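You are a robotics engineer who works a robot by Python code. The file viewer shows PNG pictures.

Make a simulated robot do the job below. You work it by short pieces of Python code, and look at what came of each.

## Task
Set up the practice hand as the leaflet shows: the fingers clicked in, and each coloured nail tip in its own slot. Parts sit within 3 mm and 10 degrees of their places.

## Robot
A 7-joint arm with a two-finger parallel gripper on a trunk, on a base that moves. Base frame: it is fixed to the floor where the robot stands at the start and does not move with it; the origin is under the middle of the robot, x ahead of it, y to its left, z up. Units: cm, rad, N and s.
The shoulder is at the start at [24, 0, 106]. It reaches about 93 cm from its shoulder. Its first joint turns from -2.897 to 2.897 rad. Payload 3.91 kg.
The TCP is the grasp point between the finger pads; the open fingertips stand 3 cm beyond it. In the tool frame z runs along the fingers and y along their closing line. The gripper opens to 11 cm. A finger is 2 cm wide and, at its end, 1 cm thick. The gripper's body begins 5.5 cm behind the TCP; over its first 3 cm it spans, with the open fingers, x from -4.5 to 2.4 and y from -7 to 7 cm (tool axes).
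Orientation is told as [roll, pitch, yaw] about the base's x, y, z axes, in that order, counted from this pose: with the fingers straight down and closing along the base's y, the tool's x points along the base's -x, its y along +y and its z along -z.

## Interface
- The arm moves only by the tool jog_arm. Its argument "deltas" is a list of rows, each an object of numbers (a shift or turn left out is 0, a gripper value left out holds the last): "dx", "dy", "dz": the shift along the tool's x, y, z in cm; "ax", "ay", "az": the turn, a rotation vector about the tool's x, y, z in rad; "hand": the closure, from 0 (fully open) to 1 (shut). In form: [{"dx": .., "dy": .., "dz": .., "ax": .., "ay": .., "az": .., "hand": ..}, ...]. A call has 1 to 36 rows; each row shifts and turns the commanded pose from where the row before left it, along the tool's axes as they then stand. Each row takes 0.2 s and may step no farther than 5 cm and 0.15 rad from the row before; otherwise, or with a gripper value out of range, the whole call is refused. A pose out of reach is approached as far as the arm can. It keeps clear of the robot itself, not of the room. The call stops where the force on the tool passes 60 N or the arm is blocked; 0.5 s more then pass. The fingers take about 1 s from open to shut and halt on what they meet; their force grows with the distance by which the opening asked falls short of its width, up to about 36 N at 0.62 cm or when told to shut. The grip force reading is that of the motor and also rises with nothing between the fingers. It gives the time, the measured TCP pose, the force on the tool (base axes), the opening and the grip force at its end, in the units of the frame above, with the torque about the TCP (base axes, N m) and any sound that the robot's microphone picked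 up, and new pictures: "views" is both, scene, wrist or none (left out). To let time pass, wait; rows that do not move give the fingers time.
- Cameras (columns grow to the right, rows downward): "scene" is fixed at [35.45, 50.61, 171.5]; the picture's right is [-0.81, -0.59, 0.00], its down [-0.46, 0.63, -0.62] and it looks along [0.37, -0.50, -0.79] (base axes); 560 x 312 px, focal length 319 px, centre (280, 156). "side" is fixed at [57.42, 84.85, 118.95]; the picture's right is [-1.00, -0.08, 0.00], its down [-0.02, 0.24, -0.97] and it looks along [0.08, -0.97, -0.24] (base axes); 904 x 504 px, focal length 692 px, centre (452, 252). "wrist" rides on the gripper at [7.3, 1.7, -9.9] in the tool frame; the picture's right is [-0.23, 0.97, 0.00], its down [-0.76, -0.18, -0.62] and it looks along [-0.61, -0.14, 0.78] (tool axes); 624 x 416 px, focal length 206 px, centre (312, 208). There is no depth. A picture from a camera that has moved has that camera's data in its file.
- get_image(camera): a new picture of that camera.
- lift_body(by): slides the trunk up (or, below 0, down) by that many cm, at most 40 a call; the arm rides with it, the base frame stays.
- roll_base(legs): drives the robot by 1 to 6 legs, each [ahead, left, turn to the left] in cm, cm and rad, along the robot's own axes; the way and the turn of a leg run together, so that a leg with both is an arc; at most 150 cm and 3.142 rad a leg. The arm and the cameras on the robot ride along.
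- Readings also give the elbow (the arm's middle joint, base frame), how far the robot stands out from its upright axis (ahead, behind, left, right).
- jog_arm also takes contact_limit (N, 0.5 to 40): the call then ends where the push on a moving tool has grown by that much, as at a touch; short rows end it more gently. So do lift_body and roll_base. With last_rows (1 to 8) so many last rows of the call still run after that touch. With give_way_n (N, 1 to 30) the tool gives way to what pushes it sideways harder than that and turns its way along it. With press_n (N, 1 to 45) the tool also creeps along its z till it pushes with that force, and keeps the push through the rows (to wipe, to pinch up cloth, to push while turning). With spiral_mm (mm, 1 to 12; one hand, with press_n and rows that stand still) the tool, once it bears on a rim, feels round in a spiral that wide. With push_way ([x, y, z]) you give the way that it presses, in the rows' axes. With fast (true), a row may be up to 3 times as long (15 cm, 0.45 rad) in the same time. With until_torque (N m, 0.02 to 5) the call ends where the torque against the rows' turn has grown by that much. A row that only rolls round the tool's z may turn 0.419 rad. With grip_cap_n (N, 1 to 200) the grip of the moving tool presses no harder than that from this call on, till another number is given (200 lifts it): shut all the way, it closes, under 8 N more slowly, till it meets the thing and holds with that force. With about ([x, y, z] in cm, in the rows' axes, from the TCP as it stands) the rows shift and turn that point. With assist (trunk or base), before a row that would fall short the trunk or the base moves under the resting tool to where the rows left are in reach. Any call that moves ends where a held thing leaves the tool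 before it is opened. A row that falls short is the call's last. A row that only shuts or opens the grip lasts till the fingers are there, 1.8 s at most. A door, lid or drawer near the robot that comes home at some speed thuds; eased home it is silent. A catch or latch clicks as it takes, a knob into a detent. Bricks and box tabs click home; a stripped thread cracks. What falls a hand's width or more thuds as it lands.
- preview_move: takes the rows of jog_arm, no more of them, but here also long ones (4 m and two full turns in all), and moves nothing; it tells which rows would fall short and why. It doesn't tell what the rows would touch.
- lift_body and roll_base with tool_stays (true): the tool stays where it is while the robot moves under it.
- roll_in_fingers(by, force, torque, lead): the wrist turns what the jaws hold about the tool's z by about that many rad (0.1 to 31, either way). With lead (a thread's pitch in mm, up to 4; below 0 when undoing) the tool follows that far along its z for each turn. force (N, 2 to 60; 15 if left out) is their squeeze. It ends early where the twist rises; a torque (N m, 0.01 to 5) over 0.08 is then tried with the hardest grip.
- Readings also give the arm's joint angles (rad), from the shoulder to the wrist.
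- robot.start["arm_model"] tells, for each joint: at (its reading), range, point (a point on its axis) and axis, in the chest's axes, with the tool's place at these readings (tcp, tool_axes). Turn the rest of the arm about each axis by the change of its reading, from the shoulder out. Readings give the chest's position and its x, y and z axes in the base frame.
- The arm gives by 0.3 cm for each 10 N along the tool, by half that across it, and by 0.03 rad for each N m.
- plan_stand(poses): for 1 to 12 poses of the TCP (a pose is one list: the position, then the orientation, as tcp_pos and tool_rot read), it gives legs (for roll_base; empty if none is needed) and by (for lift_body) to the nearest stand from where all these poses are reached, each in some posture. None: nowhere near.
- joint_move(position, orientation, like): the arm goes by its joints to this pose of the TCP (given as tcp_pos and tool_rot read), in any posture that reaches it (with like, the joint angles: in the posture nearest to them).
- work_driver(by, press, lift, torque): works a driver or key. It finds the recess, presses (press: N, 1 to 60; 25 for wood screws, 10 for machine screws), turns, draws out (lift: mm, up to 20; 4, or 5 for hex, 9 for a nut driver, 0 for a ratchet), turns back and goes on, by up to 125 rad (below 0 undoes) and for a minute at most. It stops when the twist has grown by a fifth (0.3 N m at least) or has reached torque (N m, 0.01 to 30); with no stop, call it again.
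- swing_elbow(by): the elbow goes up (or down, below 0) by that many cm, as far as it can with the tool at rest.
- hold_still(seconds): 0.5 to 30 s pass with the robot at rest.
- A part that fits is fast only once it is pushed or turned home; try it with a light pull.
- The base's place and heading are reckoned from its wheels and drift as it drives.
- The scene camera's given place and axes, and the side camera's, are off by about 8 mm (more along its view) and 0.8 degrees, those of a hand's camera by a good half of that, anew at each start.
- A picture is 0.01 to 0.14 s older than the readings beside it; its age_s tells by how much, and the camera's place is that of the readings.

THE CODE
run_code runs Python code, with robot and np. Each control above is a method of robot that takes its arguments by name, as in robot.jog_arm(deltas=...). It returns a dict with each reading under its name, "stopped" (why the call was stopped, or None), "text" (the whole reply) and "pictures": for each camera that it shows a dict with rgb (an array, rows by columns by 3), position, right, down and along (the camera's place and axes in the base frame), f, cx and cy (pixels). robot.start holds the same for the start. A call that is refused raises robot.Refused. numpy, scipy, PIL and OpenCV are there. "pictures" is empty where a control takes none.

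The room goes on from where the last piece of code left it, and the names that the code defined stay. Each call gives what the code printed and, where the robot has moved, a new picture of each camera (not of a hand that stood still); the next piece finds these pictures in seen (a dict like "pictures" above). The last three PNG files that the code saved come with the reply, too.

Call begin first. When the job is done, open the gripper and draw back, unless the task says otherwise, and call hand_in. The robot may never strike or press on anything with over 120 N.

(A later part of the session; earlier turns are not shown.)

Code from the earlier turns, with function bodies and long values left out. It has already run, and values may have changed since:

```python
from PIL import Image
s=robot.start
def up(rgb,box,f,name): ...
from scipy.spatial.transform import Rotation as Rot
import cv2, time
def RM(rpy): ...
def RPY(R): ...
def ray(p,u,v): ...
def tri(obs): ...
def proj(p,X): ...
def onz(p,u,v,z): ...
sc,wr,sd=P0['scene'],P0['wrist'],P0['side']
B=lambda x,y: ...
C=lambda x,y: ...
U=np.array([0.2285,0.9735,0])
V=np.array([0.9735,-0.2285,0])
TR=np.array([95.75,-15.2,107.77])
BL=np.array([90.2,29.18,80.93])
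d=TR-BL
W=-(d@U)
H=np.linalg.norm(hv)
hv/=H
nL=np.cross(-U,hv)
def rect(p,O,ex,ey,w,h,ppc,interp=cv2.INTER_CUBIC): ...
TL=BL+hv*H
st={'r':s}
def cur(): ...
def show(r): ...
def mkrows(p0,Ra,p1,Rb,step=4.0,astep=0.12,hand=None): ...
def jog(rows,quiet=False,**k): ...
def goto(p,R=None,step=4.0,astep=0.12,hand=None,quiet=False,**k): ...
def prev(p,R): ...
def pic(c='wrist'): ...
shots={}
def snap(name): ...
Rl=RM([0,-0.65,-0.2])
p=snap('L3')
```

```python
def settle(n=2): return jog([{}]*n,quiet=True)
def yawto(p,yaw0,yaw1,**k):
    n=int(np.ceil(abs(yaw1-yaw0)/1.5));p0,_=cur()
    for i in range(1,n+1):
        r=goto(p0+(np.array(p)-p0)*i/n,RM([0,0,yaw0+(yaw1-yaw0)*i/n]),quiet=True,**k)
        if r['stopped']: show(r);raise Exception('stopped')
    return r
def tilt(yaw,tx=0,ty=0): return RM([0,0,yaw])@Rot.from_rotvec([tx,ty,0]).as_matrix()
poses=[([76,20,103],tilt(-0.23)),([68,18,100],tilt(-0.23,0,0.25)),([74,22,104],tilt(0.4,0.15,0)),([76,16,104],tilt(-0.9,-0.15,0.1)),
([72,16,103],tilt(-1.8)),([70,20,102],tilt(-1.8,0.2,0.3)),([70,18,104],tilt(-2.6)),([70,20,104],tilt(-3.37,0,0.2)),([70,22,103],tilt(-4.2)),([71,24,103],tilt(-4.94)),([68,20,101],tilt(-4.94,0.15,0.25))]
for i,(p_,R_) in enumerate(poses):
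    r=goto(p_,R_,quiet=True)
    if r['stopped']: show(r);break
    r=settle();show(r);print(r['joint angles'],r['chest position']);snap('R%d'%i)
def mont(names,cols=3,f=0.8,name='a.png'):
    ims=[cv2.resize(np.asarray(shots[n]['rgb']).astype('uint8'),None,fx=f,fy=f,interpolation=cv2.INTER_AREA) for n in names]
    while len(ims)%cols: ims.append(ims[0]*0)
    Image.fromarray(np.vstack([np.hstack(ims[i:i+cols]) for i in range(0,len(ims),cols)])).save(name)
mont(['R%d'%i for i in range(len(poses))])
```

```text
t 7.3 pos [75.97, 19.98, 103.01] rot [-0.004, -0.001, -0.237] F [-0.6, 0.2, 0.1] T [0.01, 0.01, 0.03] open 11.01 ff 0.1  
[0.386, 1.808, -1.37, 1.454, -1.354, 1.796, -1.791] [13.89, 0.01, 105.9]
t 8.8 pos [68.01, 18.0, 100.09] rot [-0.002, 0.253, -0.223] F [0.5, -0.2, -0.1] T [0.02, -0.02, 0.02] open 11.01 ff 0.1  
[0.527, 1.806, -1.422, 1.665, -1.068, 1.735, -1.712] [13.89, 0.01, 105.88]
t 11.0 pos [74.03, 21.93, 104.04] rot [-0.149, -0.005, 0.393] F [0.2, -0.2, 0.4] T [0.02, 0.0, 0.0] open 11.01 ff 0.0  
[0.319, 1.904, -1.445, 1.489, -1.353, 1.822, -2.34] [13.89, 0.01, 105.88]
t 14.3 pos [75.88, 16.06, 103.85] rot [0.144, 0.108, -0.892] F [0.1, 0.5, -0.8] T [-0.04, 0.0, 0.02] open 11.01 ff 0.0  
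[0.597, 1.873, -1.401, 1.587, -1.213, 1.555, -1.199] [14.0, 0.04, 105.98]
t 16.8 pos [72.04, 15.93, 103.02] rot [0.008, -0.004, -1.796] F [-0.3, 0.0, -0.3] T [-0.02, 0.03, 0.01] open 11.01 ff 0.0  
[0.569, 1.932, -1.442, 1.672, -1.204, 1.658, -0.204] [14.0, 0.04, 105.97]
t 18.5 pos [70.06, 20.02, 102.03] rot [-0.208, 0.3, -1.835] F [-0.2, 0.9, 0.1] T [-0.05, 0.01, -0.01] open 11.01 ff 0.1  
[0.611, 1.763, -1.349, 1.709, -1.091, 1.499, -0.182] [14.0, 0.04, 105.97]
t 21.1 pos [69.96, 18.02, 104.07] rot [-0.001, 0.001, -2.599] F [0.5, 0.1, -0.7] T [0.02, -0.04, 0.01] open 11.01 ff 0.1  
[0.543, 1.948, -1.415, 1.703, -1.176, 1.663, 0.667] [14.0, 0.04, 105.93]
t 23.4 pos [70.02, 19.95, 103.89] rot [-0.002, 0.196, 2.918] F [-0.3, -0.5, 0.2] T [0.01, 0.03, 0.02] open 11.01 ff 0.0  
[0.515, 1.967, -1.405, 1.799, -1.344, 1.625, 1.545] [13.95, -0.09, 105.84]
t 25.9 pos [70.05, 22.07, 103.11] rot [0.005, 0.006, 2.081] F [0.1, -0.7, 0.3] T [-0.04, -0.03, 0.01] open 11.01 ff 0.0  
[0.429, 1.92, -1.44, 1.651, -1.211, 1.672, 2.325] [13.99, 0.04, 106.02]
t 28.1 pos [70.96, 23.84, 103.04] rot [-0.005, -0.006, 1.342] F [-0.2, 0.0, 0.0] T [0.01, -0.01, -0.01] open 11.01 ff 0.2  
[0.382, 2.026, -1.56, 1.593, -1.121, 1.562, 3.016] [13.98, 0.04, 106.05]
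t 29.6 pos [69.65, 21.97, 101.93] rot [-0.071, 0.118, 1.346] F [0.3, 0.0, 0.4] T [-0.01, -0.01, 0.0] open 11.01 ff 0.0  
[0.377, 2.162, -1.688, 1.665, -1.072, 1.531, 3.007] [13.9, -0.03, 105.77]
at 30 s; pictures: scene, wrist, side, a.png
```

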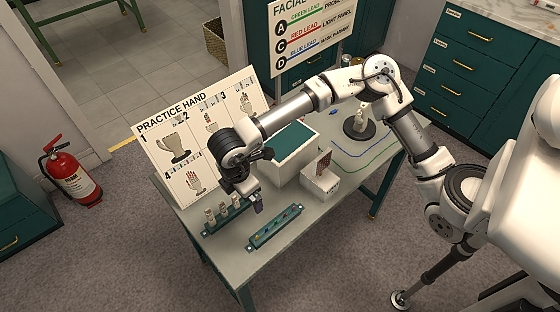

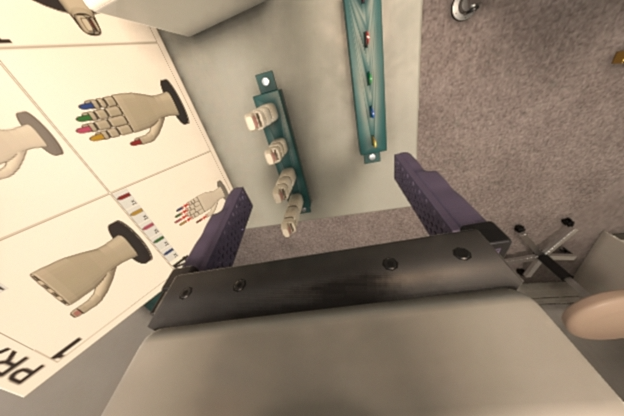

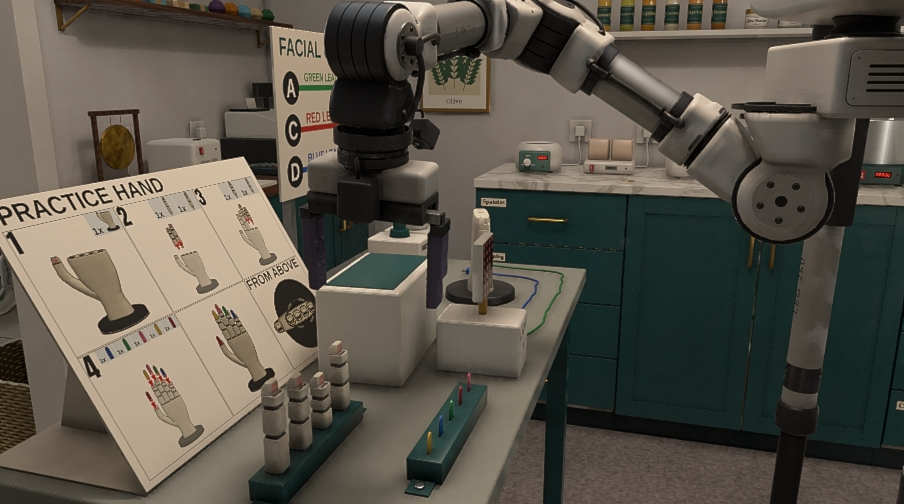

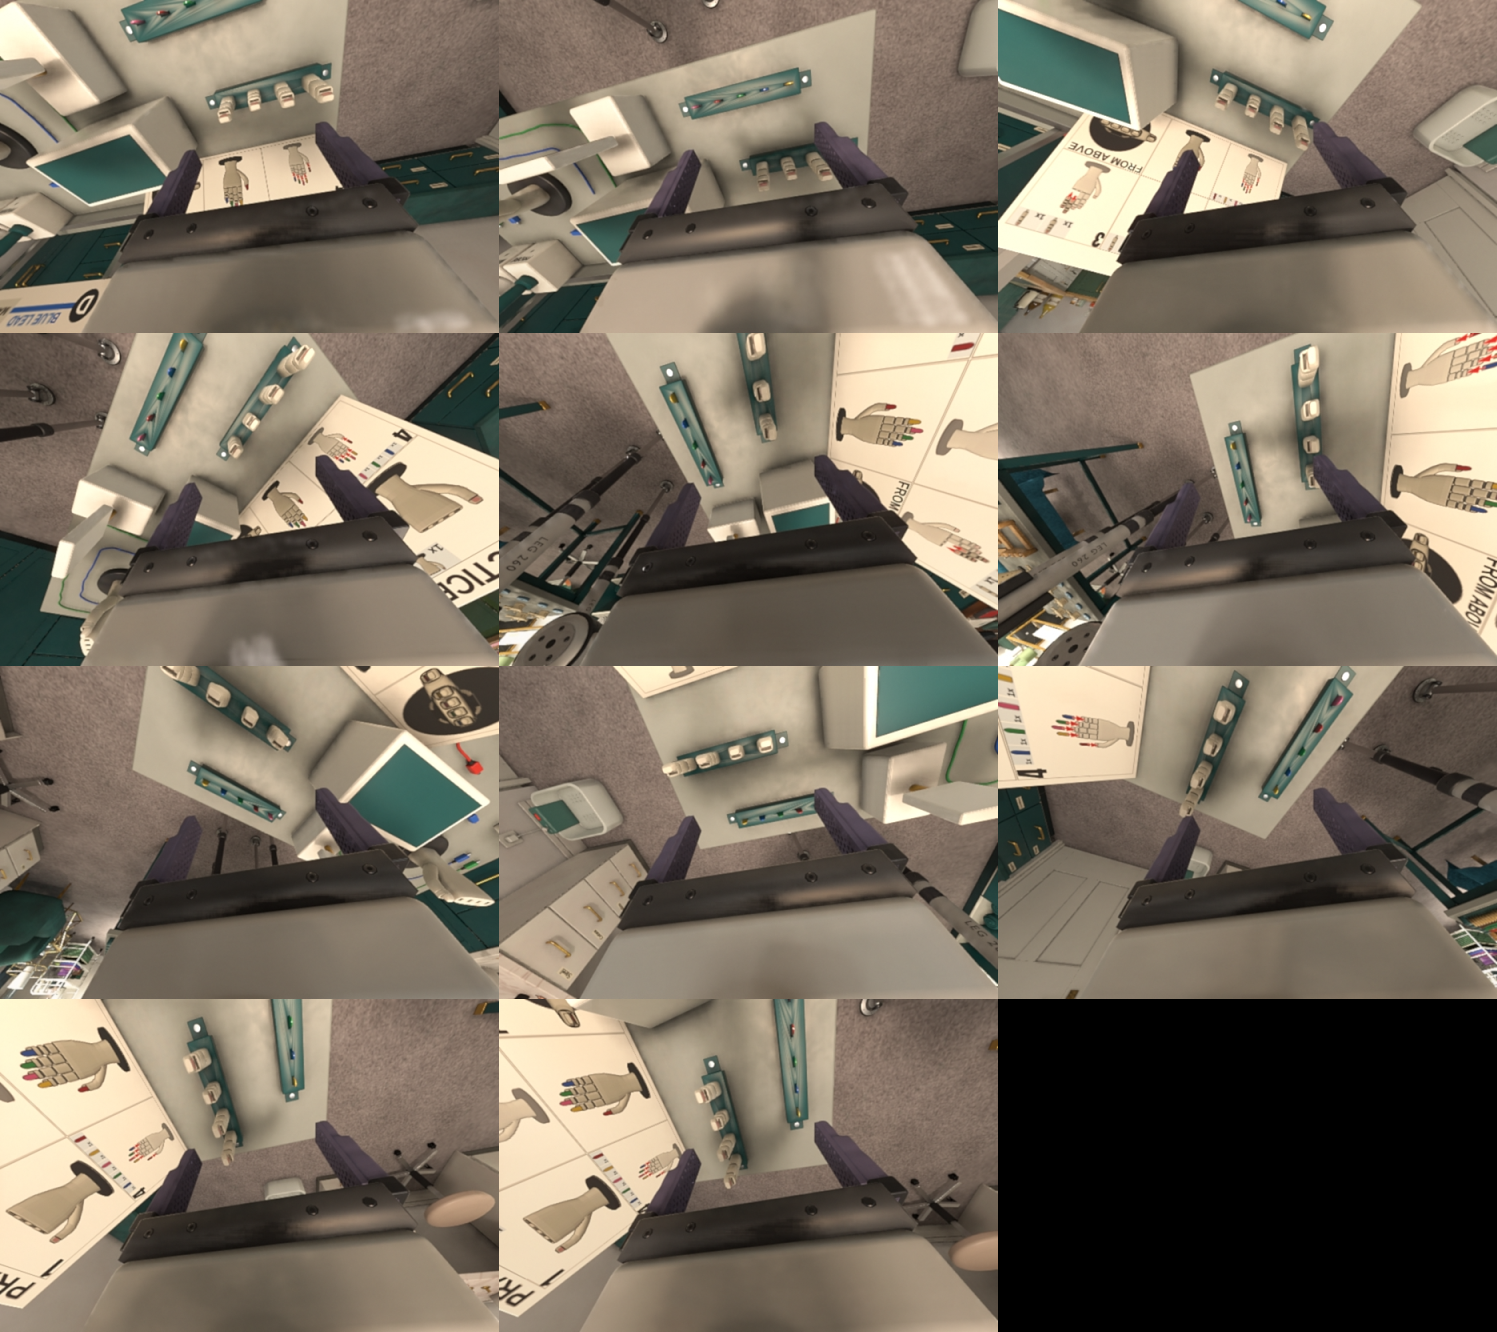

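```python
from scipy.optimize import least_squares
# nominal camera in tool frame
cs=[];Rs=[]
for n,p in shots.items():
    Rc=np.stack([p['right'],p['down'],p['along']],1)
    cs.append(p['R'].T@(p['position']-p['tcp']));Rs.append(p['R'].T@Rc)
print(np.mean(cs,0),np.std(cs,0));Rc0=Rot.from_matrix(Rs).mean().as_matrix();c0=np.mean(cs,0);print(Rc0)
print([np.round(np.linalg.norm(Rot.from_matrix(Rc0.T@r).as_rotvec()),4) for r in Rs])
# gripper mask
gm=np.zeros((416,624),'uint8')
cv2.fillPoly(gm,[np.array([[90,416],[145,325],[168,265],[185,258],[200,222],[232,182],[250,185],[257,205],[240,260],[418,232],[390,182],[390,150],[410,147],[445,170],[490,218],[516,235],[526,290],[624,390],[624,416]])],255)
def gray(p): return cv2.cvtColor(np.asarray(p['rgb']).astype('uint8'),cv2.COLOR_RGB2GRAY)
def rectg(p,O,ex,ey,w,h,ppc,mask=True):
    xs,ys=np.meshgrid(np.arange(int(w*ppc))/ppc,np.arange(int(h*ppc))/ppc)
    X=O+xs[...,None]*ex+ys[...,None]*ey
    uv=proj(p,X).astype('float32')-0.5
    z=(X-p['position'])@p['along']
    g=cv2.remap(gray(p).astype('float32'),uv[...,0],uv[...,1],cv2.INTER_CUBIC)
    m0=(255-gm) if (mask and gray(p).shape==gm.shape) else np.full(gray(p).shape,255,'uint8')
    m=cv2.remap(m0,uv[...,0],uv[...,1],cv2.INTER_NEAREST)*(z>1)
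    return g,m>0
names=list(shots)
ims=[]
for n in names:
    g,m=rectg(shots[n],TL+U*2+hv*2,-U,-hv,W+4,H+4,8);ims.append((g*m).clip(0,255).astype('uint8'))
while len(ims)%4: ims.append(ims[0]*0)
Image.fromarray(np.vstack([np.hstack(ims[i:i+4]) for i in range(0,len(ims),4)])).save('a.png')
goto([70,20,104],tilt(-4.6),quiet=True);yawto([72,18,104],-4.6,-1.8);show(settle())
```

```text
[ 7.3    1.704 -9.875] [0.1   0.054 0.066]
[[-0.228 -0.762 -0.606]
 [ 0.974 -0.177 -0.142]
 [ 0.001 -0.623  0.782]]
[np.float64(0.0025), np.float64(0.002), np.float64(0.003), np.float64(0.0034), np.float64(0.0007), np.float64(0.0029), np.float64(0.0008), np.float64(0.0019), np.float64(0.0011), np.float64(0.0019), np.float64(0.0026), np.float64(0.0026), np.float64(0.0045), np.float64(0.0035)]
t 36.9 pos [71.93, 17.92, 104.03] rot [0.002, -0.001, -1.804] F [-0.3, 0.8, -0.3] T [-0.02, -0.03, 0.0] open 11.01 ff 0.0
at 37 s; pictures: scene, wrist, side, a.png
```

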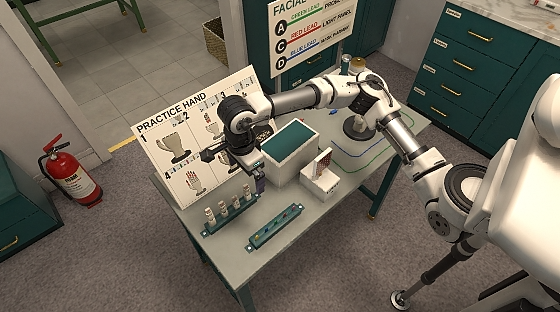

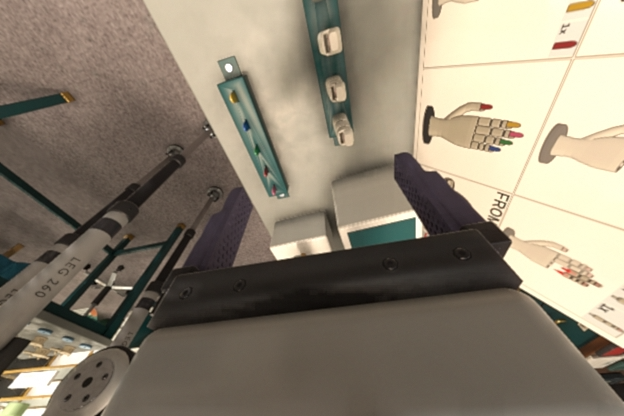

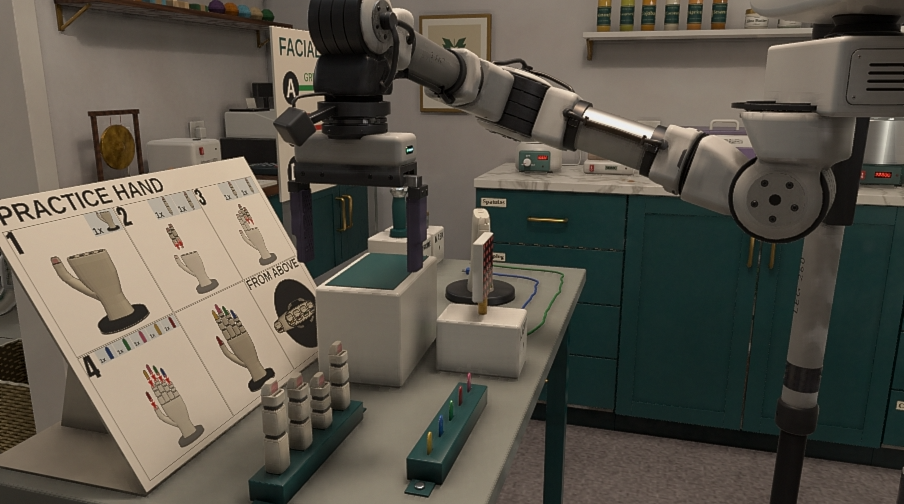

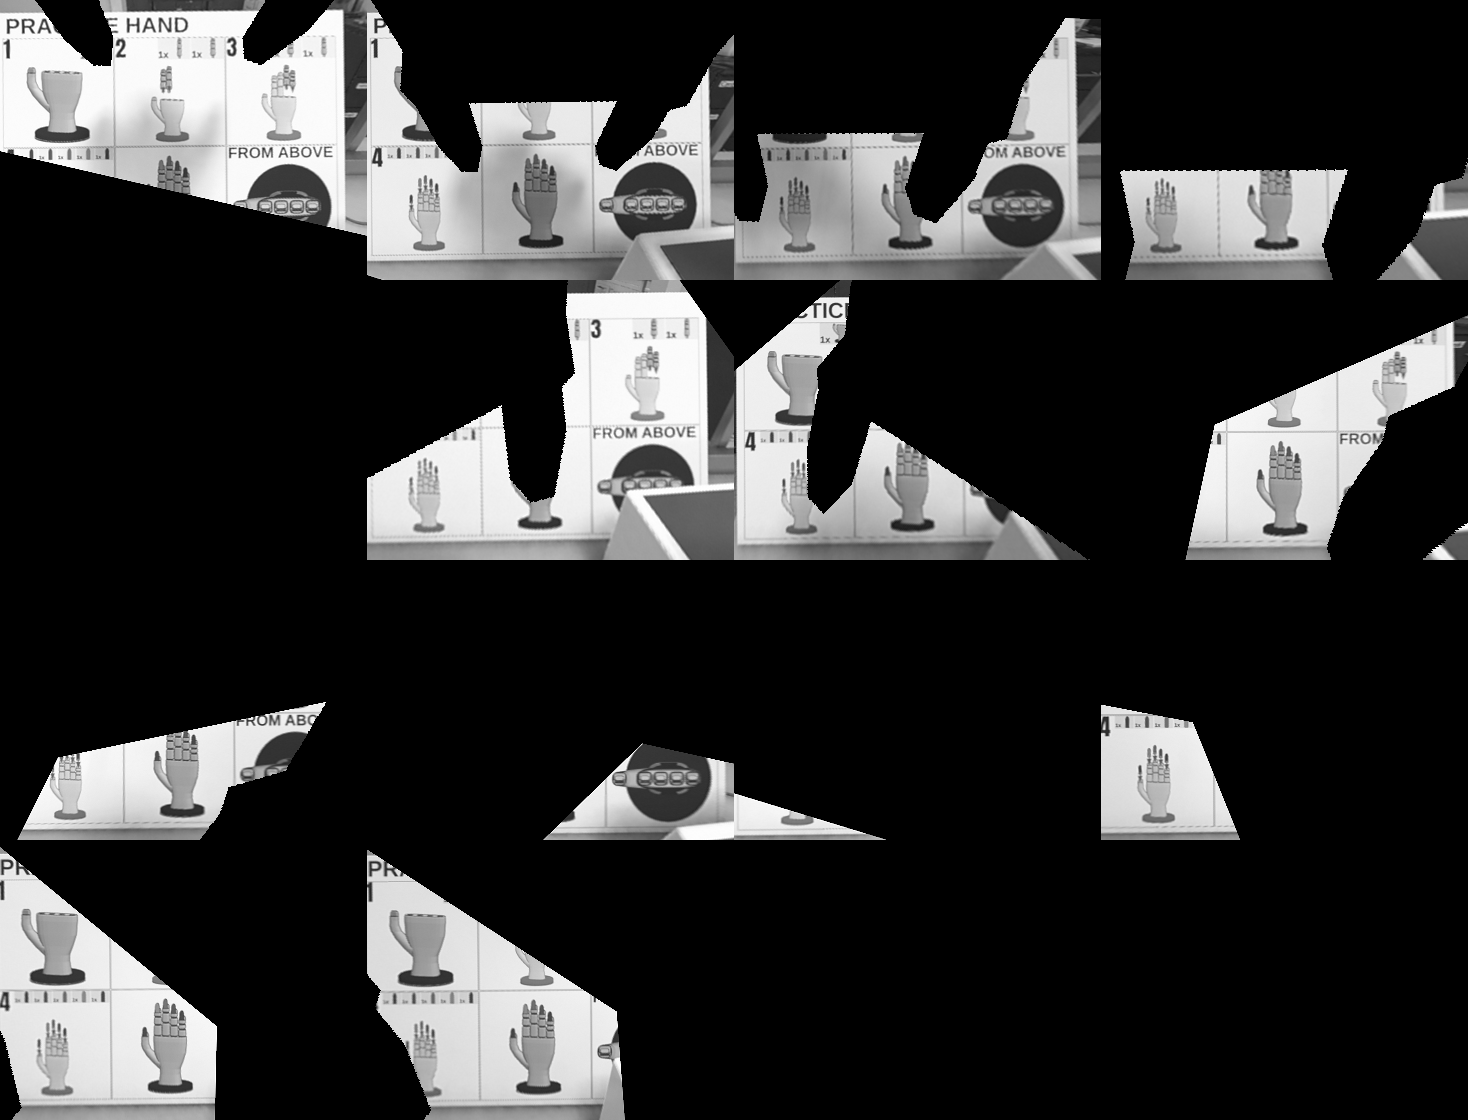

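```python
snap('R11')
ppc=12;O=TL+U*4+hv*4
def hp(g,m):
    mm=m.astype('float32');a=cv2.GaussianBlur(g*mm,(0,0),1.0)/(cv2.GaussianBlur(mm,(0,0),1.0)+1e-6);b=cv2.GaussianBlur(g*mm,(0,0),8)/(cv2.GaussianBlur(mm,(0,0),8)+1e-6)
    return ((a-b)/(b+20)*mm).astype('float32')
gref,mref=rectg(sd,O,-U,-hv,W+8,H+8,ppc);href=hp(gref,mref)
valid=np.zeros_like(mref,dtype='uint8');valid[int(5*ppc):int((4+H-2.5)*ppc),int(5*ppc):int((4+W-1.5)*ppc)]=255
valid[int((4+19)*ppc):,int((4+35)*ppc):]=0
valid&=cv2.erode(mref.astype('uint8')*255,np.ones((41,41),'uint8'))
pts=cv2.goodFeaturesToTrack(href,150,0.05,16,mask=valid,blockSize=11).reshape(-1,2).astype(int)
def subpix(res):
    _,mx,_,(x,y)=cv2.minMaxLoc(res)
    if x==0 or y==0 or x==res.shape[1]-1 or y==res.shape[0]-1: return None
    dx=0.5*(res[y,x-1]-res[y,x+1])/(res[y,x-1]-2*res[y,x]+res[y,x+1]);dy=0.5*(res[y-1,x]-res[y+1,x])/(res[y-1,x]-2*res[y,x]+res[y+1,x])
    return x+dx,y+dy,mx
obs=[];h=18;S=30
for n in shots:
    g,m=rectg(shots[n],O,-U,-hv,W+8,H+8,ppc);hh=hp(g,m);cand=[]
    for j,(x,y) in enumerate(pts):
        T=href[y-h:y+h+1,x-h:x+h+1];I=hh[y-h-S:y+h+S+1,x-h-S:x+h+S+1]
        if I.shape!=(2*(h+S)+1,)*2 or I.std()<1e-4: continue
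        q=subpix(cv2.matchTemplate(I,T,cv2.TM_CCOEFF_NORMED))
        if q is None or q[2]<0.8: continue
        xx,yy=x+q[0]-S,y+q[1]-S
        if not m[int(yy)-h:int(yy)+h+1,int(xx)-h:int(xx)+h+1].all(): continue
        cand.append((j,xx,yy,q[0]-S,q[1]-S))
    if len(cand)<3: continue
    md=np.median(np.array(cand)[:,3:],0);k=0
    for j,xx,yy,dx,dy in cand:
        if np.hypot(dx-md[0],dy-md[1])>9: continue
        uv=proj(shots[n],O-U*xx/ppc-hv*yy/ppc);obs.append((n,j,*uv));k+=1
    print(n,k,md/ppc)
Xl=O-U*pts[:,:1]/ppc-hv*pts[:,1:]/ppc
# screws
def blob(p,u,v,r=7):
    g=gray(p).astype(float);u=int(u);v=int(v)
    if u<r or v<r or u>623-r or v>415-r: return None
    w=g[v-r:v+r+1,u-r:u+r+1];y,x=np.unravel_index(np.argmax(cv2.GaussianBlur(w,(0,0),1.2)*np.exp(-(np.add.outer(np.arange(-r,r+1)**2,np.arange(-r,r+1)**2))/60)),w.shape)
    u+=x-r;v+=y-r
    w=g[v-r:v+r+1,u-r:u+r+1];th=(w[r,r]+np.percentile(w,15))/2
    nl,lab=cv2.connectedComponents((w>th).astype('uint8'));mk=lab==lab[r,r]
    if mk[0].any() or mk[-1].any() or mk[:,0].any() or mk[:,-1].any(): return None
    mk=cv2.dilate(mk.astype('uint8'),np.ones((3,3),'uint8'))>0
    ww=np.clip((w-np.percentile(w,30))/(w[r,r]-np.percentile(w,30)),0,0.8)*mk
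    ys,xs=np.mgrid[-r:r+1,-r:r+1];return u+0.5+(ww*xs).sum()/ww.sum(),v+0.5+(ww*ys).sum()/ww.sum()
man={'ff':[('R0',212,102),('R1',246,165),('R2',217,77),('R7',283,74),('R8',240,16),('R9',197,28),('R10',212,65)],
'tn':[('R1',306,78),('R2',327,28),('R4',171,39),('R5',236,95),('R7',233,154),('R8',269,130),('R9',292,96),('R10',298,126),('R11',229*.8,68*.8),('R6',193,100)],
'tf':[('R0',129,30),('R1',186,109),('R8',347,9),('R3',139,119),('R5',258,191),('R11',282*.8,195*.8)]}
sobs=[];Xs=[]
for i,(k,l) in enumerate(man.items()):
    oo=[]
    for n,x,y in l:
        b=blob(shots[n],x/.8,y/.8)
        if b: sobs.append((n,len(pts)+i,*b));oo.append((shots[n],*b))
    x,e=tri(oo);print(k,x,e);Xs.append(x)
```

```text
L1 47 [-1.486 -0.1  ]
L2 38 [-1.534 -0.182]
L3 31 [-1.393  0.125]
R0 16 [-1.431  0.245]
R2 36 [-1.484 -0.026]
R3 23 [-1.182  0.401]
R4 18 [-0.123  0.726]
R5 10 [-0.477  0.964]
R6 6 [0.524 1.506]
R8 5 [-2.396  1.207]
R9 18 [-2.014  0.411]
R10 28 [-2.128  0.563]
R11 21 [-0.147  0.63 ]
ff [73.951 13.43  84.15 ] [0.47, 0.12, 0.36, 0.43, 0.3, 0.28, 0.29]
tn [65.27  27.152 84.38 ] [0.06, 0.55, 0.38, 0.31, 0.25, 0.26, 0.45, 0.41, 0.39, 0.3]
tf [61.397  8.766 84.382] [0.29, 0.27, 0.5, 0.31, 0.15, 0.36]
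at 37 s; pictures: none, as the robot has not moved
```

```python
from scipy.sparse import lil_matrix
def basepose(p,src):
    if src=='cam':
        Rc=np.stack([p['right'],p['down'],p['along']],1);Rc=Rot.from_matrix(Rc).as_matrix();R=Rc@Rc0.T
        return p['position']-R@c0,R
    return p['tcp'],p['R']
def BA(allobs,X0,src='cam',free=False,intr=False,sp=0.05,sr=0.002,wts=None):
    ns=sorted(set(o[0] for o in allobs));ni={n:i for i,n in enumerate(ns)}
    cnt=np.bincount([o[1] for o in allobs],minlength=len(X0));ob=[o for o in allobs if cnt[o[1]]>=2]
    js=sorted(set(o[1] for o in ob));ji={j:i for i,j in enumerate(js)}
    I=np.array([ni[o[0]] for o in ob]);J=np.array([ji[o[1]] for o in ob]);uv=np.array([o[2:4] for o in ob])
    bp=[basepose(shots[n],src) for n in ns];Tp=np.array([b[0] for b in bp]);TR_=np.array([b[1] for b in bp])
    N=len(ns)
    def unpack(x): return x[:3],x[3:6],x[6:10],x[10:10+6*N].reshape(N,6),x[10+6*N:].reshape(-1,3)
    def f(x):
        dc,dr,k,dp,X=unpack(x)
        Rt=TR_@Rot.from_rotvec(dp[:,3:]).as_matrix();t=Tp+dp[:,:3]
        Rc=Rt@(Rc0@Rot.from_rotvec(dr).as_matrix());c=t+Rt@(c0+dc)
        q=np.einsum('nij,ni->nj',Rc[I],X[J]-c[I]);xy=q[:,:2]/q[:,2:]
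        r2=(xy**2).sum(1,keepdims=True)
        pr=xy*(1+k[1]*r2)*(206.3+k[0])+np.array([312+k[2],208+k[3]])
        e=(pr-uv)/0.25
        s_=1 if free else 1e-3
        return np.concatenate([e.ravel(),(dp[:,:3]/(sp*s_)).ravel(),(dp[:,3:]/(sr*s_)).ravel(),k/(np.array([3,0.05,1,1])*(1 if intr else 1e-4))])
    x0=np.concatenate([np.zeros(10+6*N),np.array(X0)[js].ravel()])
    so=least_squares(f,x0,loss='soft_l1',x_scale='jac',max_nfev=40)
    dc,dr,k,dp,X=unpack(so.x);e=so.fun[:2*len(ob)].reshape(-1,2)*0.25
    cov=np.linalg.pinv(so.jac.T@so.jac);sg=np.sqrt(np.diag(cov))
    print(src,free,intr,'med err',np.median(np.linalg.norm(e,axis=1)).round(3),'rms',np.sqrt((e**2).mean()).round(3),'dc',dc,sg[:3],'dr',dr*1000,'k',k,'dp rms',dp[:,:3].std(0),dp[:,3:].std(0)*1000)
    return dict(dc=dc,dr=dr,k=k,dp=dict(zip(ns,dp)),X=dict(zip(js,X)),e=e,ob=ob)
X0=list(Xl)+Xs
t0=time.time()
for src in('cam','tcp'):
    for free,intr in((False,False),(False,True),(True,False),(True,True)):
        res=BA(obs+sobs,X0,src,free,intr)
print(time.time()-t0)
```

```text
cam False False med err 0.865 rms 0.837 dc [ 0.647 -0.128 -0.078] [0.026 0.031 0.038] dr [ 3.665  5.238 -2.11 ] k [-0. -0.  0. -0.] dp rms [0. 0. 0.] [0. 0. 0.]
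cam False True med err 0.632 rms 0.733 dc [ 0.668 -0.371  0.423] [0.046 0.034 0.061] dr [-2.844 10.594  1.812] k [-2.761 -0.006  0.396 -1.201] dp rms [0. 0. 0.] [0. 0. 0.]
cam True False med err 0.061 rms 0.074 dc [ 0.73  -0.221 -0.117] [0.046 0.051 0.137] dr [ 0.811  1.019 11.505] k [-0. -0.  0.  0.] dp rms [0.079 0.168 0.077] [2.191 1.417 1.544]
cam True True med err 0.152 rms 0.272 dc [ 0.084 -0.104 -0.021] [0.114 0.098 0.219] dr [ 0.742 -2.07   1.6  ] k [-1.478 -0.006  1.248  0.43 ] dp rms [0.113 0.172 0.096] [6.743 6.49  9.26 ]
tcp False False med err 0.551 rms 0.564 dc [ 0.725 -0.248 -0.136] [0.017 0.022 0.026] dr [ 1.431  9.966 -2.064] k [-0. -0.  0.  0.] dp rms [0. 0. 0.] [0. 0. 0.]
tcp False True med err 0.641 rms 0.643 dc [ 0.373 -0.163  0.092] [0.045 0.042 0.06 ] dr [-0.058  9.869 -4.028] k [-2.556 -0.006  0.903  0.914] dp rms [0. 0. 0.] [0. 0. 0.]
tcp True False med err 0.14 rms 0.3 dc [ 0.191 -0.116 -0.113] [0.099 0.075 0.28 ] dr [ 3.821 -1.005 -0.048] k [-0. -0.  0.  0.] dp rms [0.144 0.169 0.188] [ 2.591  3.303 11.424]
tcp True True med err 0.243 rms 0.427 dc [ 0.106 -0.066 -0.051] [0.107 0.09  0.215] dr [ 1.934 -0.885  0.028] k [-1.363 -0.008  0.866  0.449] dp rms [0.099 0.11  0.122] [3.12  2.508 9.752]
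37.400633096694946
at 37 s; pictures: none, as the robot has not moved
```

```python
def GN(f,x0,nrob,iters=12,eps=1e-5,c=2.0):
    x=x0.copy()
    for it in range(iters):
        r=f(x);Jm=np.empty((len(r),len(x)))
        for i in range(len(x)):
            y=x.copy();y[i]+=eps;Jm[:,i]=(f(y)-r)/eps
        w=np.ones(len(r))
        if it>=2: w[:nrob]=1/(1+(r[:nrob]/c)**2)
        A=Jm.T@(Jm*w[:,None]);dx=-np.linalg.solve(A+1e-9*np.eye(len(x)),Jm.T@(w*r));x+=dx
        if it>4 and np.abs(dx).max()<1e-4:break
    return x,f(x),np.linalg.inv(A+1e-9*np.eye(len(x)))
def BA(allobs,X0,src='cam',free=False,intr=False,sp=0.05,sr=0.002,spx=0.15):
    ns=sorted(set(o[0] for o in allobs));ni={n:i for i,n in enumerate(ns)}
    cnt=np.bincount([o[1] for o in allobs],minlength=len(X0));ob=[o for o in allobs if cnt[o[1]]>=2]
    js=sorted(set(o[1] for o in ob));ji={j:i for i,j in enumerate(js)}
    I=np.array([ni[o[0]] for o in ob]);J=np.array([ji[o[1]] for o in ob]);uv=np.array([o[2:4] for o in ob])
    bp=[basepose(shots[n],src) for n in ns];Tp=np.array([b[0] for b in bp]);TR_=np.array([b[1] for b in bp])
    N=len(ns);X00=np.array(X0)[js].ravel()
    def unpack(x): return x[:3],x[3:6],x[6:10],x[10:10+6*N].reshape(N,6),x[10+6*N:].reshape(-1,3)
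    def f(x):
        dc,dr,k,dp,X=unpack(x)
        Rt=TR_@Rot.from_rotvec(dp[:,3:]).as_matrix();t=Tp+dp[:,:3]
        Rc=Rt@(Rc0@Rot.from_rotvec(dr).as_matrix());c=t+Rt@(c0+dc)
        q=np.einsum('nij,ni->nj',Rc[I],X[J]-c[I]);xy=q[:,:2]/q[:,2:]
        r2=(xy**2).sum(1,keepdims=True)
        pr=xy*(1+k[1]*r2)*(206.3+k[0])+np.array([312+k[2],208+k[3]])
        e=(pr-uv)/spx
        s_=1 if free else 1e-2
        return np.concatenate([e.ravel(),(dp[:,:3]/(sp*s_)).ravel(),(dp[:,3:]/(sr*s_)).ravel(),k/(np.array([3,0.05,1,1])*(1 if intr else 1e-4)),(X.ravel()-X00)/10])
    x0=np.concatenate([np.zeros(10+6*N),X00])
    x,r,cov=GN(f,x0,2*len(ob))
    dc,dr,k,dp,X=unpack(x);e=r[:2*len(ob)].reshape(-1,2)*spx;sg=np.sqrt(np.diag(cov))
    print(src,free,intr,'med',np.median(np.linalg.norm(e,axis=1)).round(3),'rms',np.sqrt((e**2).mean()).round(3),'dc',dc,sg[:3],'dr',dr*1000,sg[3:6]*1000,'k',k,'dp rms',dp[:,:3].std(0),dp[:,3:].std(0)*1000)
    return dict(dc=dc,dr=dr,k=k,dp=dict(zip(ns,dp)),X=dict(zip(js,X)),e=e,ob=ob)
RES={}
for src in('cam','tcp'):
    for free,intr in((False,False),(True,False),(True,True)):
        RES[src,free,intr]=BA(obs+sobs,X0,src,free,intr)
```

```text
cam False False med 0.521 rms 0.619 dc [ 0.905 -0.361 -0.088] [0.007 0.008 0.011] dr [-5.851  8.517  5.237] [0.271 0.175 0.225] k [ 0.  0. -0. -0.] dp rms [0. 0. 0.] [0.003 0.004 0.004]
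cam True False med 0.048 rms 0.056 dc [ 0.8   -0.371 -0.244] [0.025 0.024 0.081] dr [-3.233  7.455  5.031] [0.749 1.235 1.447] k [ 0. -0.  0.  0.] dp rms [0.053 0.038 0.034] [0.828 1.267 0.851]
cam True True med 0.047 rms 0.054 dc [ 0.797 -0.348 -0.251] [0.037 0.031 0.093] dr [-3.421  7.457  4.876] [0.838 1.248 1.483] k [ 0.078 -0.     0.153  0.036] dp rms [0.053 0.038 0.036] [0.842 1.29  0.852]
tcp False False med 0.421 rms 0.428 dc [ 0.807 -0.448 -0.342] [0.007 0.008 0.01 ] dr [-2.2   10.197  5.152] [0.269 0.172 0.222] k [-0.  0. -0. -0.] dp rms [0. 0. 0.] [0.004 0.004 0.005]
tcp True False med 0.05 rms 0.058 dc [ 0.805 -0.366 -0.405] [0.025 0.024 0.081] dr [-2.973  7.596  5.091] [0.75  1.234 1.444] k [ 0. -0.  0. -0.] dp rms [0.041 0.032 0.039] [1.004 0.868 1.162]
tcp True True med 0.048 rms 0.056 dc [ 0.802 -0.333 -0.407] [0.037 0.031 0.093] dr [-3.066  7.62   4.938] [0.837 1.246 1.48 ] k [ 0.058 -0.     0.23  -0.024] dp rms [0.043 0.032 0.041] [1.017 0.823 1.152]
at 37 s; pictures: none, as the robot has not moved
```

```python
_bp=basepose
def basepose(p,src):
    if src!='avg': return _bp(p,src)
    a,b=_bp(p,'cam'),_bp(p,'tcp')
    return (a[0]+b[0])/2,Rot.from_matrix([a[1],b[1]]).mean().as_matrix()
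res=BA(obs+sobs,X0,'avg',True,False,sp=0.035,sr=0.001)
CAL=dict(c=c0+res['dc'],R=Rc0@Rot.from_rotvec(res['dr']).as_matrix())
DP=dict(res['dp'])
def camat(t,R,rgb=None):
    Rc=R@CAL['R'];return dict(position=t+R@CAL['c'],right=Rc[:,0],down=Rc[:,1],along=Rc[:,2],f=206.3,cx=312.,cy=208.,rgb=rgb,tcp=t,R=R)
def cam(n):
    p=shots[n];t,R=basepose(p,'avg')
    if n in DP: t=t+DP[n][:3];R=R@Rot.from_rotvec(DP[n][3:]).as_matrix()
    return camat(t,R,p['rgb'])
for i,k in enumerate(man): print(k,res['X'][len(pts)+i])
print('sign',tri([(sd,281,202),(sc,271,78)]),tri([(sd,383,170),(sc,352,37)]))
print('probe',tri([(sd,399,189),(sc,346,57)]))
prev([62,-28,110],tilt(-1.8))
```

```text
avg True False med 0.049 rms 0.059 dc [ 0.804 -0.365 -0.329] [0.018 0.018 0.055] dr [-3.23   7.39   5.168] [0.506 0.792 0.904] k [ 0. -0.  0. -0.] dp rms [0.037 0.022 0.023] [0.464 0.501 0.547]
ff [74.257 12.711 82.231]
tn [64.789 27.848 82.23 ]
tf [60.385  7.938 82.404]
sign (array([ 92.394, -21.114, 100.08 ]), [0.46, 0.46]) (array([ 82.62 , -61.804,  99.923]), [1.09, 1.09])
probe (array([ 78.237, -50.814,  97.858]), [0.33, 0.33])
every row is in reach
at 37 s; pictures: scene, wrist, side
```

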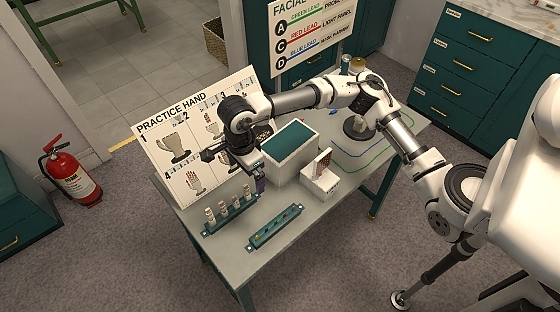

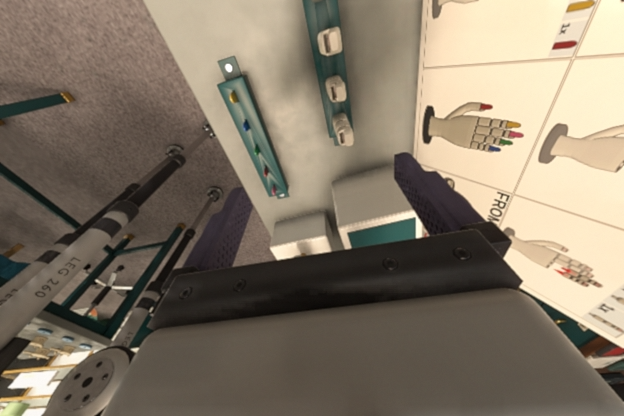

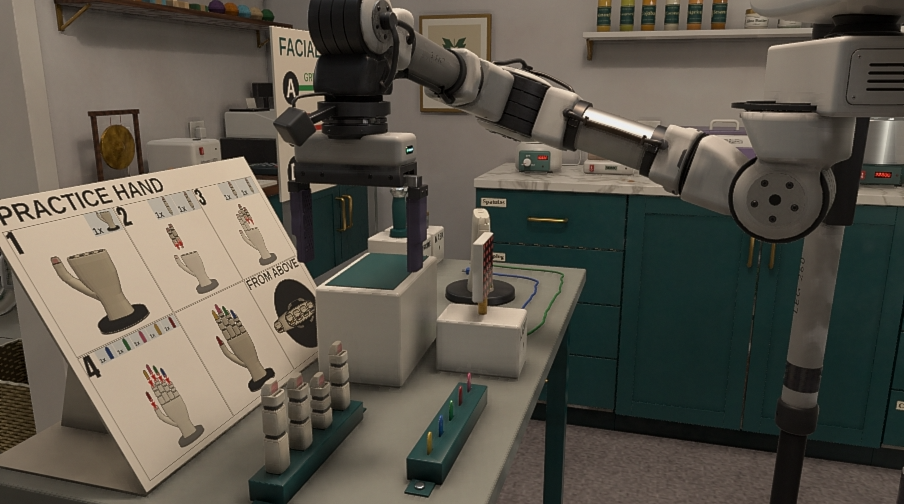

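```python
goto([70,12,110],tilt(-1.8))
goto([62,-36,109],tilt(-1.6));r=settle();snap('H0');print(r['joint angles'],r['elbow'])
up(shots['H0']['rgb'],(180,0,450,230),4,'a.png')
```

```text
t 38.0 pos [70.18, 12.16, 109.8] rot [0.003, 0.0, -1.797] F [-0.1, 0.2, 0.3] T [-0.02, -0.02, -0.02] open 11.01 ff 0.2  
t 41.2 pos [61.76, -36.01, 108.97] rot [-0.002, 0.006, -1.602] F [-0.7, 0.5, 0.1] T [0.02, 0.0, 0.0] open 11.01 ff 0.1  
[1.564, 1.874, -1.271, 1.508, -1.269, 1.876, -1.501] [27.59, -34.21, 117.77]
at 42 s; pictures: scene, wrist, side, a.png
```

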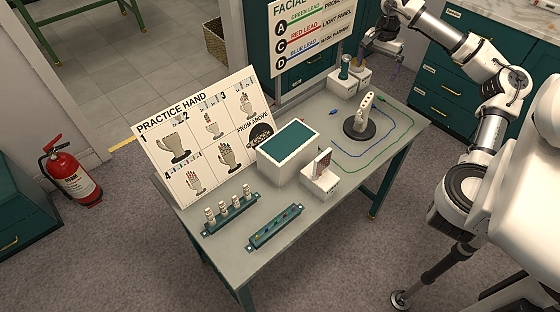

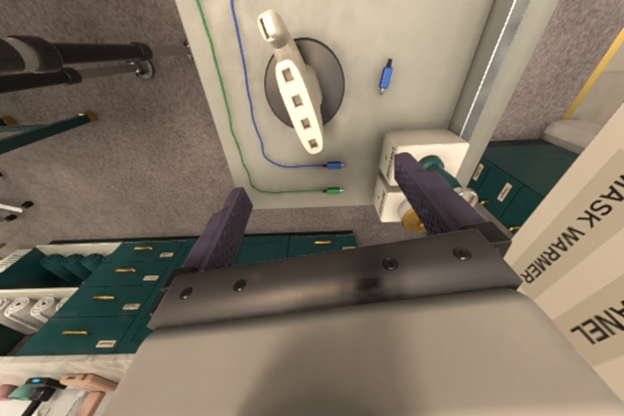

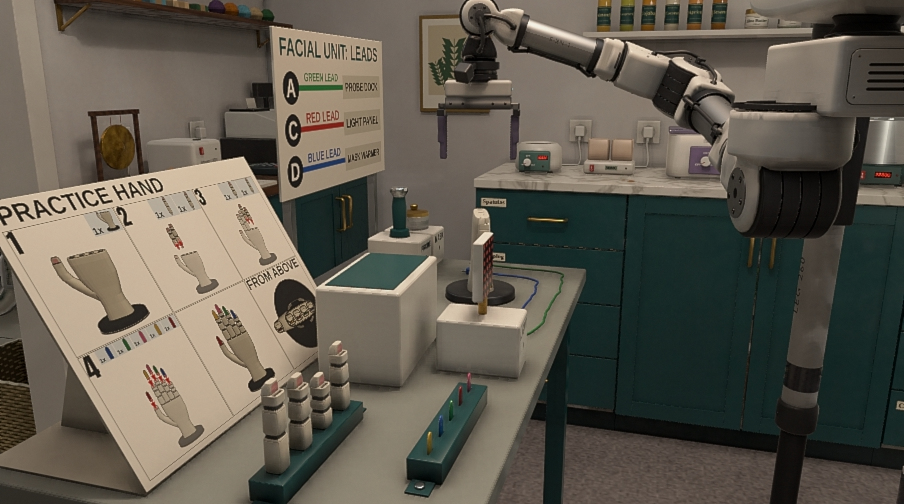

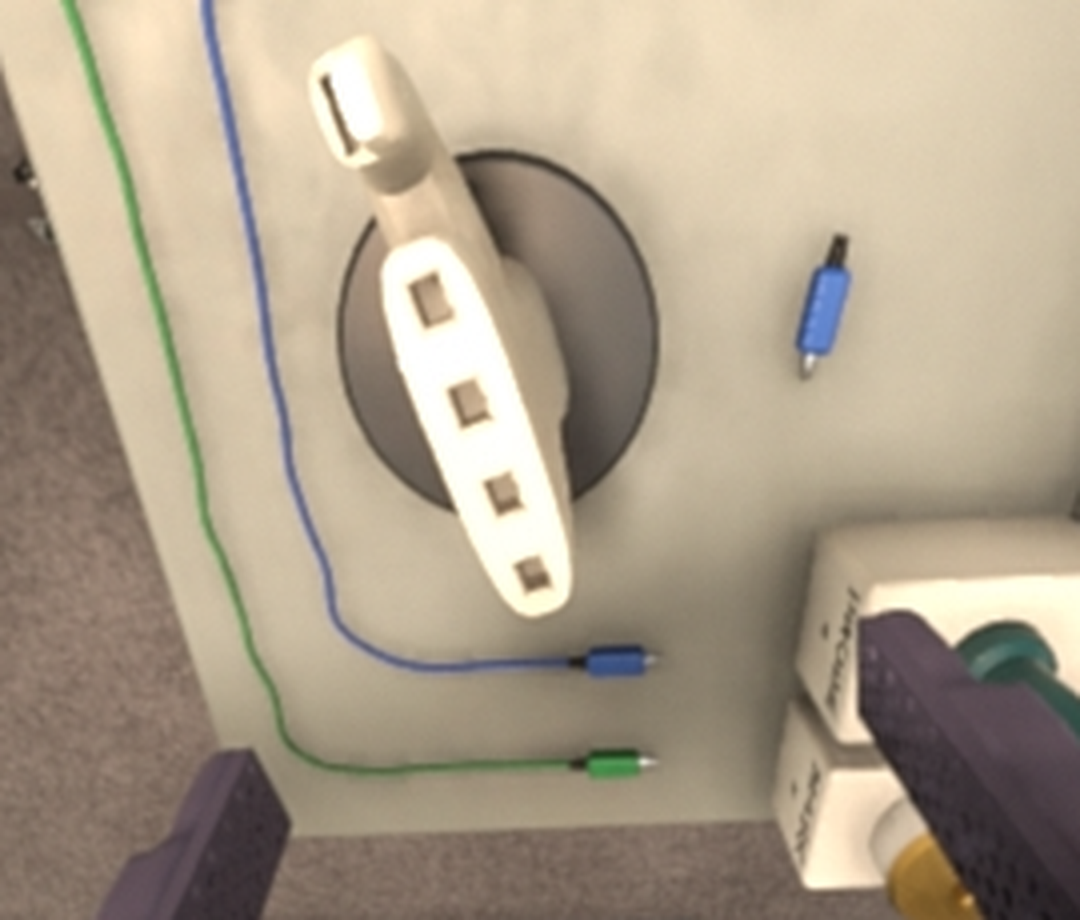

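```python
poses=[([61.5,-34,104],tilt(-1.5)),([61.5,-29,104],tilt(-1.5)),([61.5,-30,104],tilt(-1.5,0,0.4)),([61,-33,104],tilt(-0.6,0,0.0)),([61,-33,104],tilt(-0.2,0,0.3)),([60,-33,104],tilt(-1.5,0.35,0.1)),([61,-33,104],tilt(-2.3,-0.3,0.1)),([60,-33,104],tilt(-3.1)),([61,-32,104],tilt(-4.0)),([61,-32,104],tilt(-4.64)),([61,-34,104],tilt(-4.64,0,0.35))]
for i,(p_,R_) in enumerate(poses):
    r=goto(p_,R_,quiet=True)
    if r['stopped']: show(r);break
    r=settle();show(r);print(r['joint angles'],r['elbow']);snap('H%d'%(i+1))
mont(['H%d'%i for i in range(len(poses)+1)])
```

```text
t 43.2 pos [61.61, -34.06, 104.05] rot [0.003, -0.005, -1.503] F [-0.8, -0.1, 0.5] T [0.0, -0.01, -0.01] open 11.01 ff 0.1  
[1.606, 1.845, -1.344, 1.658, -1.278, 1.763, -1.527] [26.27, -34.56, 116.66]
t 44.5 pos [61.29, -29.1, 104.08] rot [0.0, 0.0, -1.494] F [-0.3, 0.2, 0.1] T [0.04, -0.02, 0.0] open 11.01 ff 0.1  
[1.602, 1.866, -1.326, 1.78, -1.225, 1.74, -1.405] [26.13, -34.16, 117.15]
t 46.2 pos [61.61, -29.87, 104.09] rot [0.002, 0.403, -1.5] F [-0.2, -0.5, 0.3] T [0.02, 0.04, 0.02] open 11.01 ff 0.1  
[1.58, 1.782, -1.349, 1.55, -0.948, 1.794, -1.532] [27.25, -35.11, 114.15]
t 49.0 pos [60.97, -33.05, 103.98] rot [-0.005, 0.004, -0.606] F [0.3, 0.5, 0.7] T [0.0, 0.02, 0.03] open 11.01 ff 0.1  
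[1.614, 1.824, -1.319, 1.698, -1.283, 1.784, -2.391] [25.87, -34.93, 116.19]
t 50.9 pos [61.04, -32.95, 104.07] rot [-0.003, 0.299, -0.197] F [0.1, 0.6, 0.8] T [-0.01, 0.0, -0.02] open 11.01 ff 0.0  
[1.461, 1.888, -1.452, 1.494, -1.176, 1.995, -2.845] [31.22, -33.34, 117.39]
t 54.1 pos [59.94, -33.04, 103.98] rot [-0.348, 0.098, -1.52] F [-0.4, -0.1, 0.2] T [0.0, 0.0, 0.01] open 11.01 ff 0.1  
[1.464, 1.984, -1.569, 1.485, -1.066, 1.958, -1.59] [31.03, -32.21, 120.29]
t 56.8 pos [61.13, -32.89, 103.97] rot [0.298, 0.098, -2.284] F [0.3, -0.8, 0.6] T [0.01, 0.01, 0.01] open 11.01 ff 0.0  
[1.801, 1.887, -1.321, 1.925, -1.36, 1.424, -0.654] [19.46, -33.52, 117.88]
t 59.3 pos [59.86, -33.04, 104.03] rot [0.0, 0.0, -3.102] F [-0.1, 0.9, 0.0] T [-0.05, -0.04, -0.02] open 11.01 ff 0.1  
[1.677, 1.957, -1.412, 1.726, -1.164, 1.658, 0.058] [23.85, -33.29, 119.97]
t 61.8 pos [60.99, -32.25, 104.0] rot [0.0, 0.0, 2.289] F [-1.2, -0.4, -0.5] T [0.01, 0.0, 0.01] open 11.01 ff 0.0  
[1.641, 1.957, -1.415, 1.717, -1.166, 1.66, 0.977] [25.22, -33.53, 120.05]
t 64.0 pos [61.11, -31.88, 103.98] rot [0.001, 0.0, 1.636] F [-0.2, -0.3, 0.0] T [0.0, 0.02, 0.01] open 11.01 ff 0.1  
[1.644, 1.979, -1.435, 1.724, -1.145, 1.634, 1.627] [25.32, -33.01, 120.62]
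t 65.5 pos [60.82, -33.91, 103.88] rot [-0.002, 0.345, 1.645] F [-0.2, -0.2, 0.4] T [-0.01, -0.02, -0.01] open 11.01 ff 0.0  
[1.651, 1.97, -1.398, 1.868, -1.482, 1.667, 1.733] [24.53, -33.2, 120.46]
at 66 s; pictures: scene, wrist, side, a.png
```

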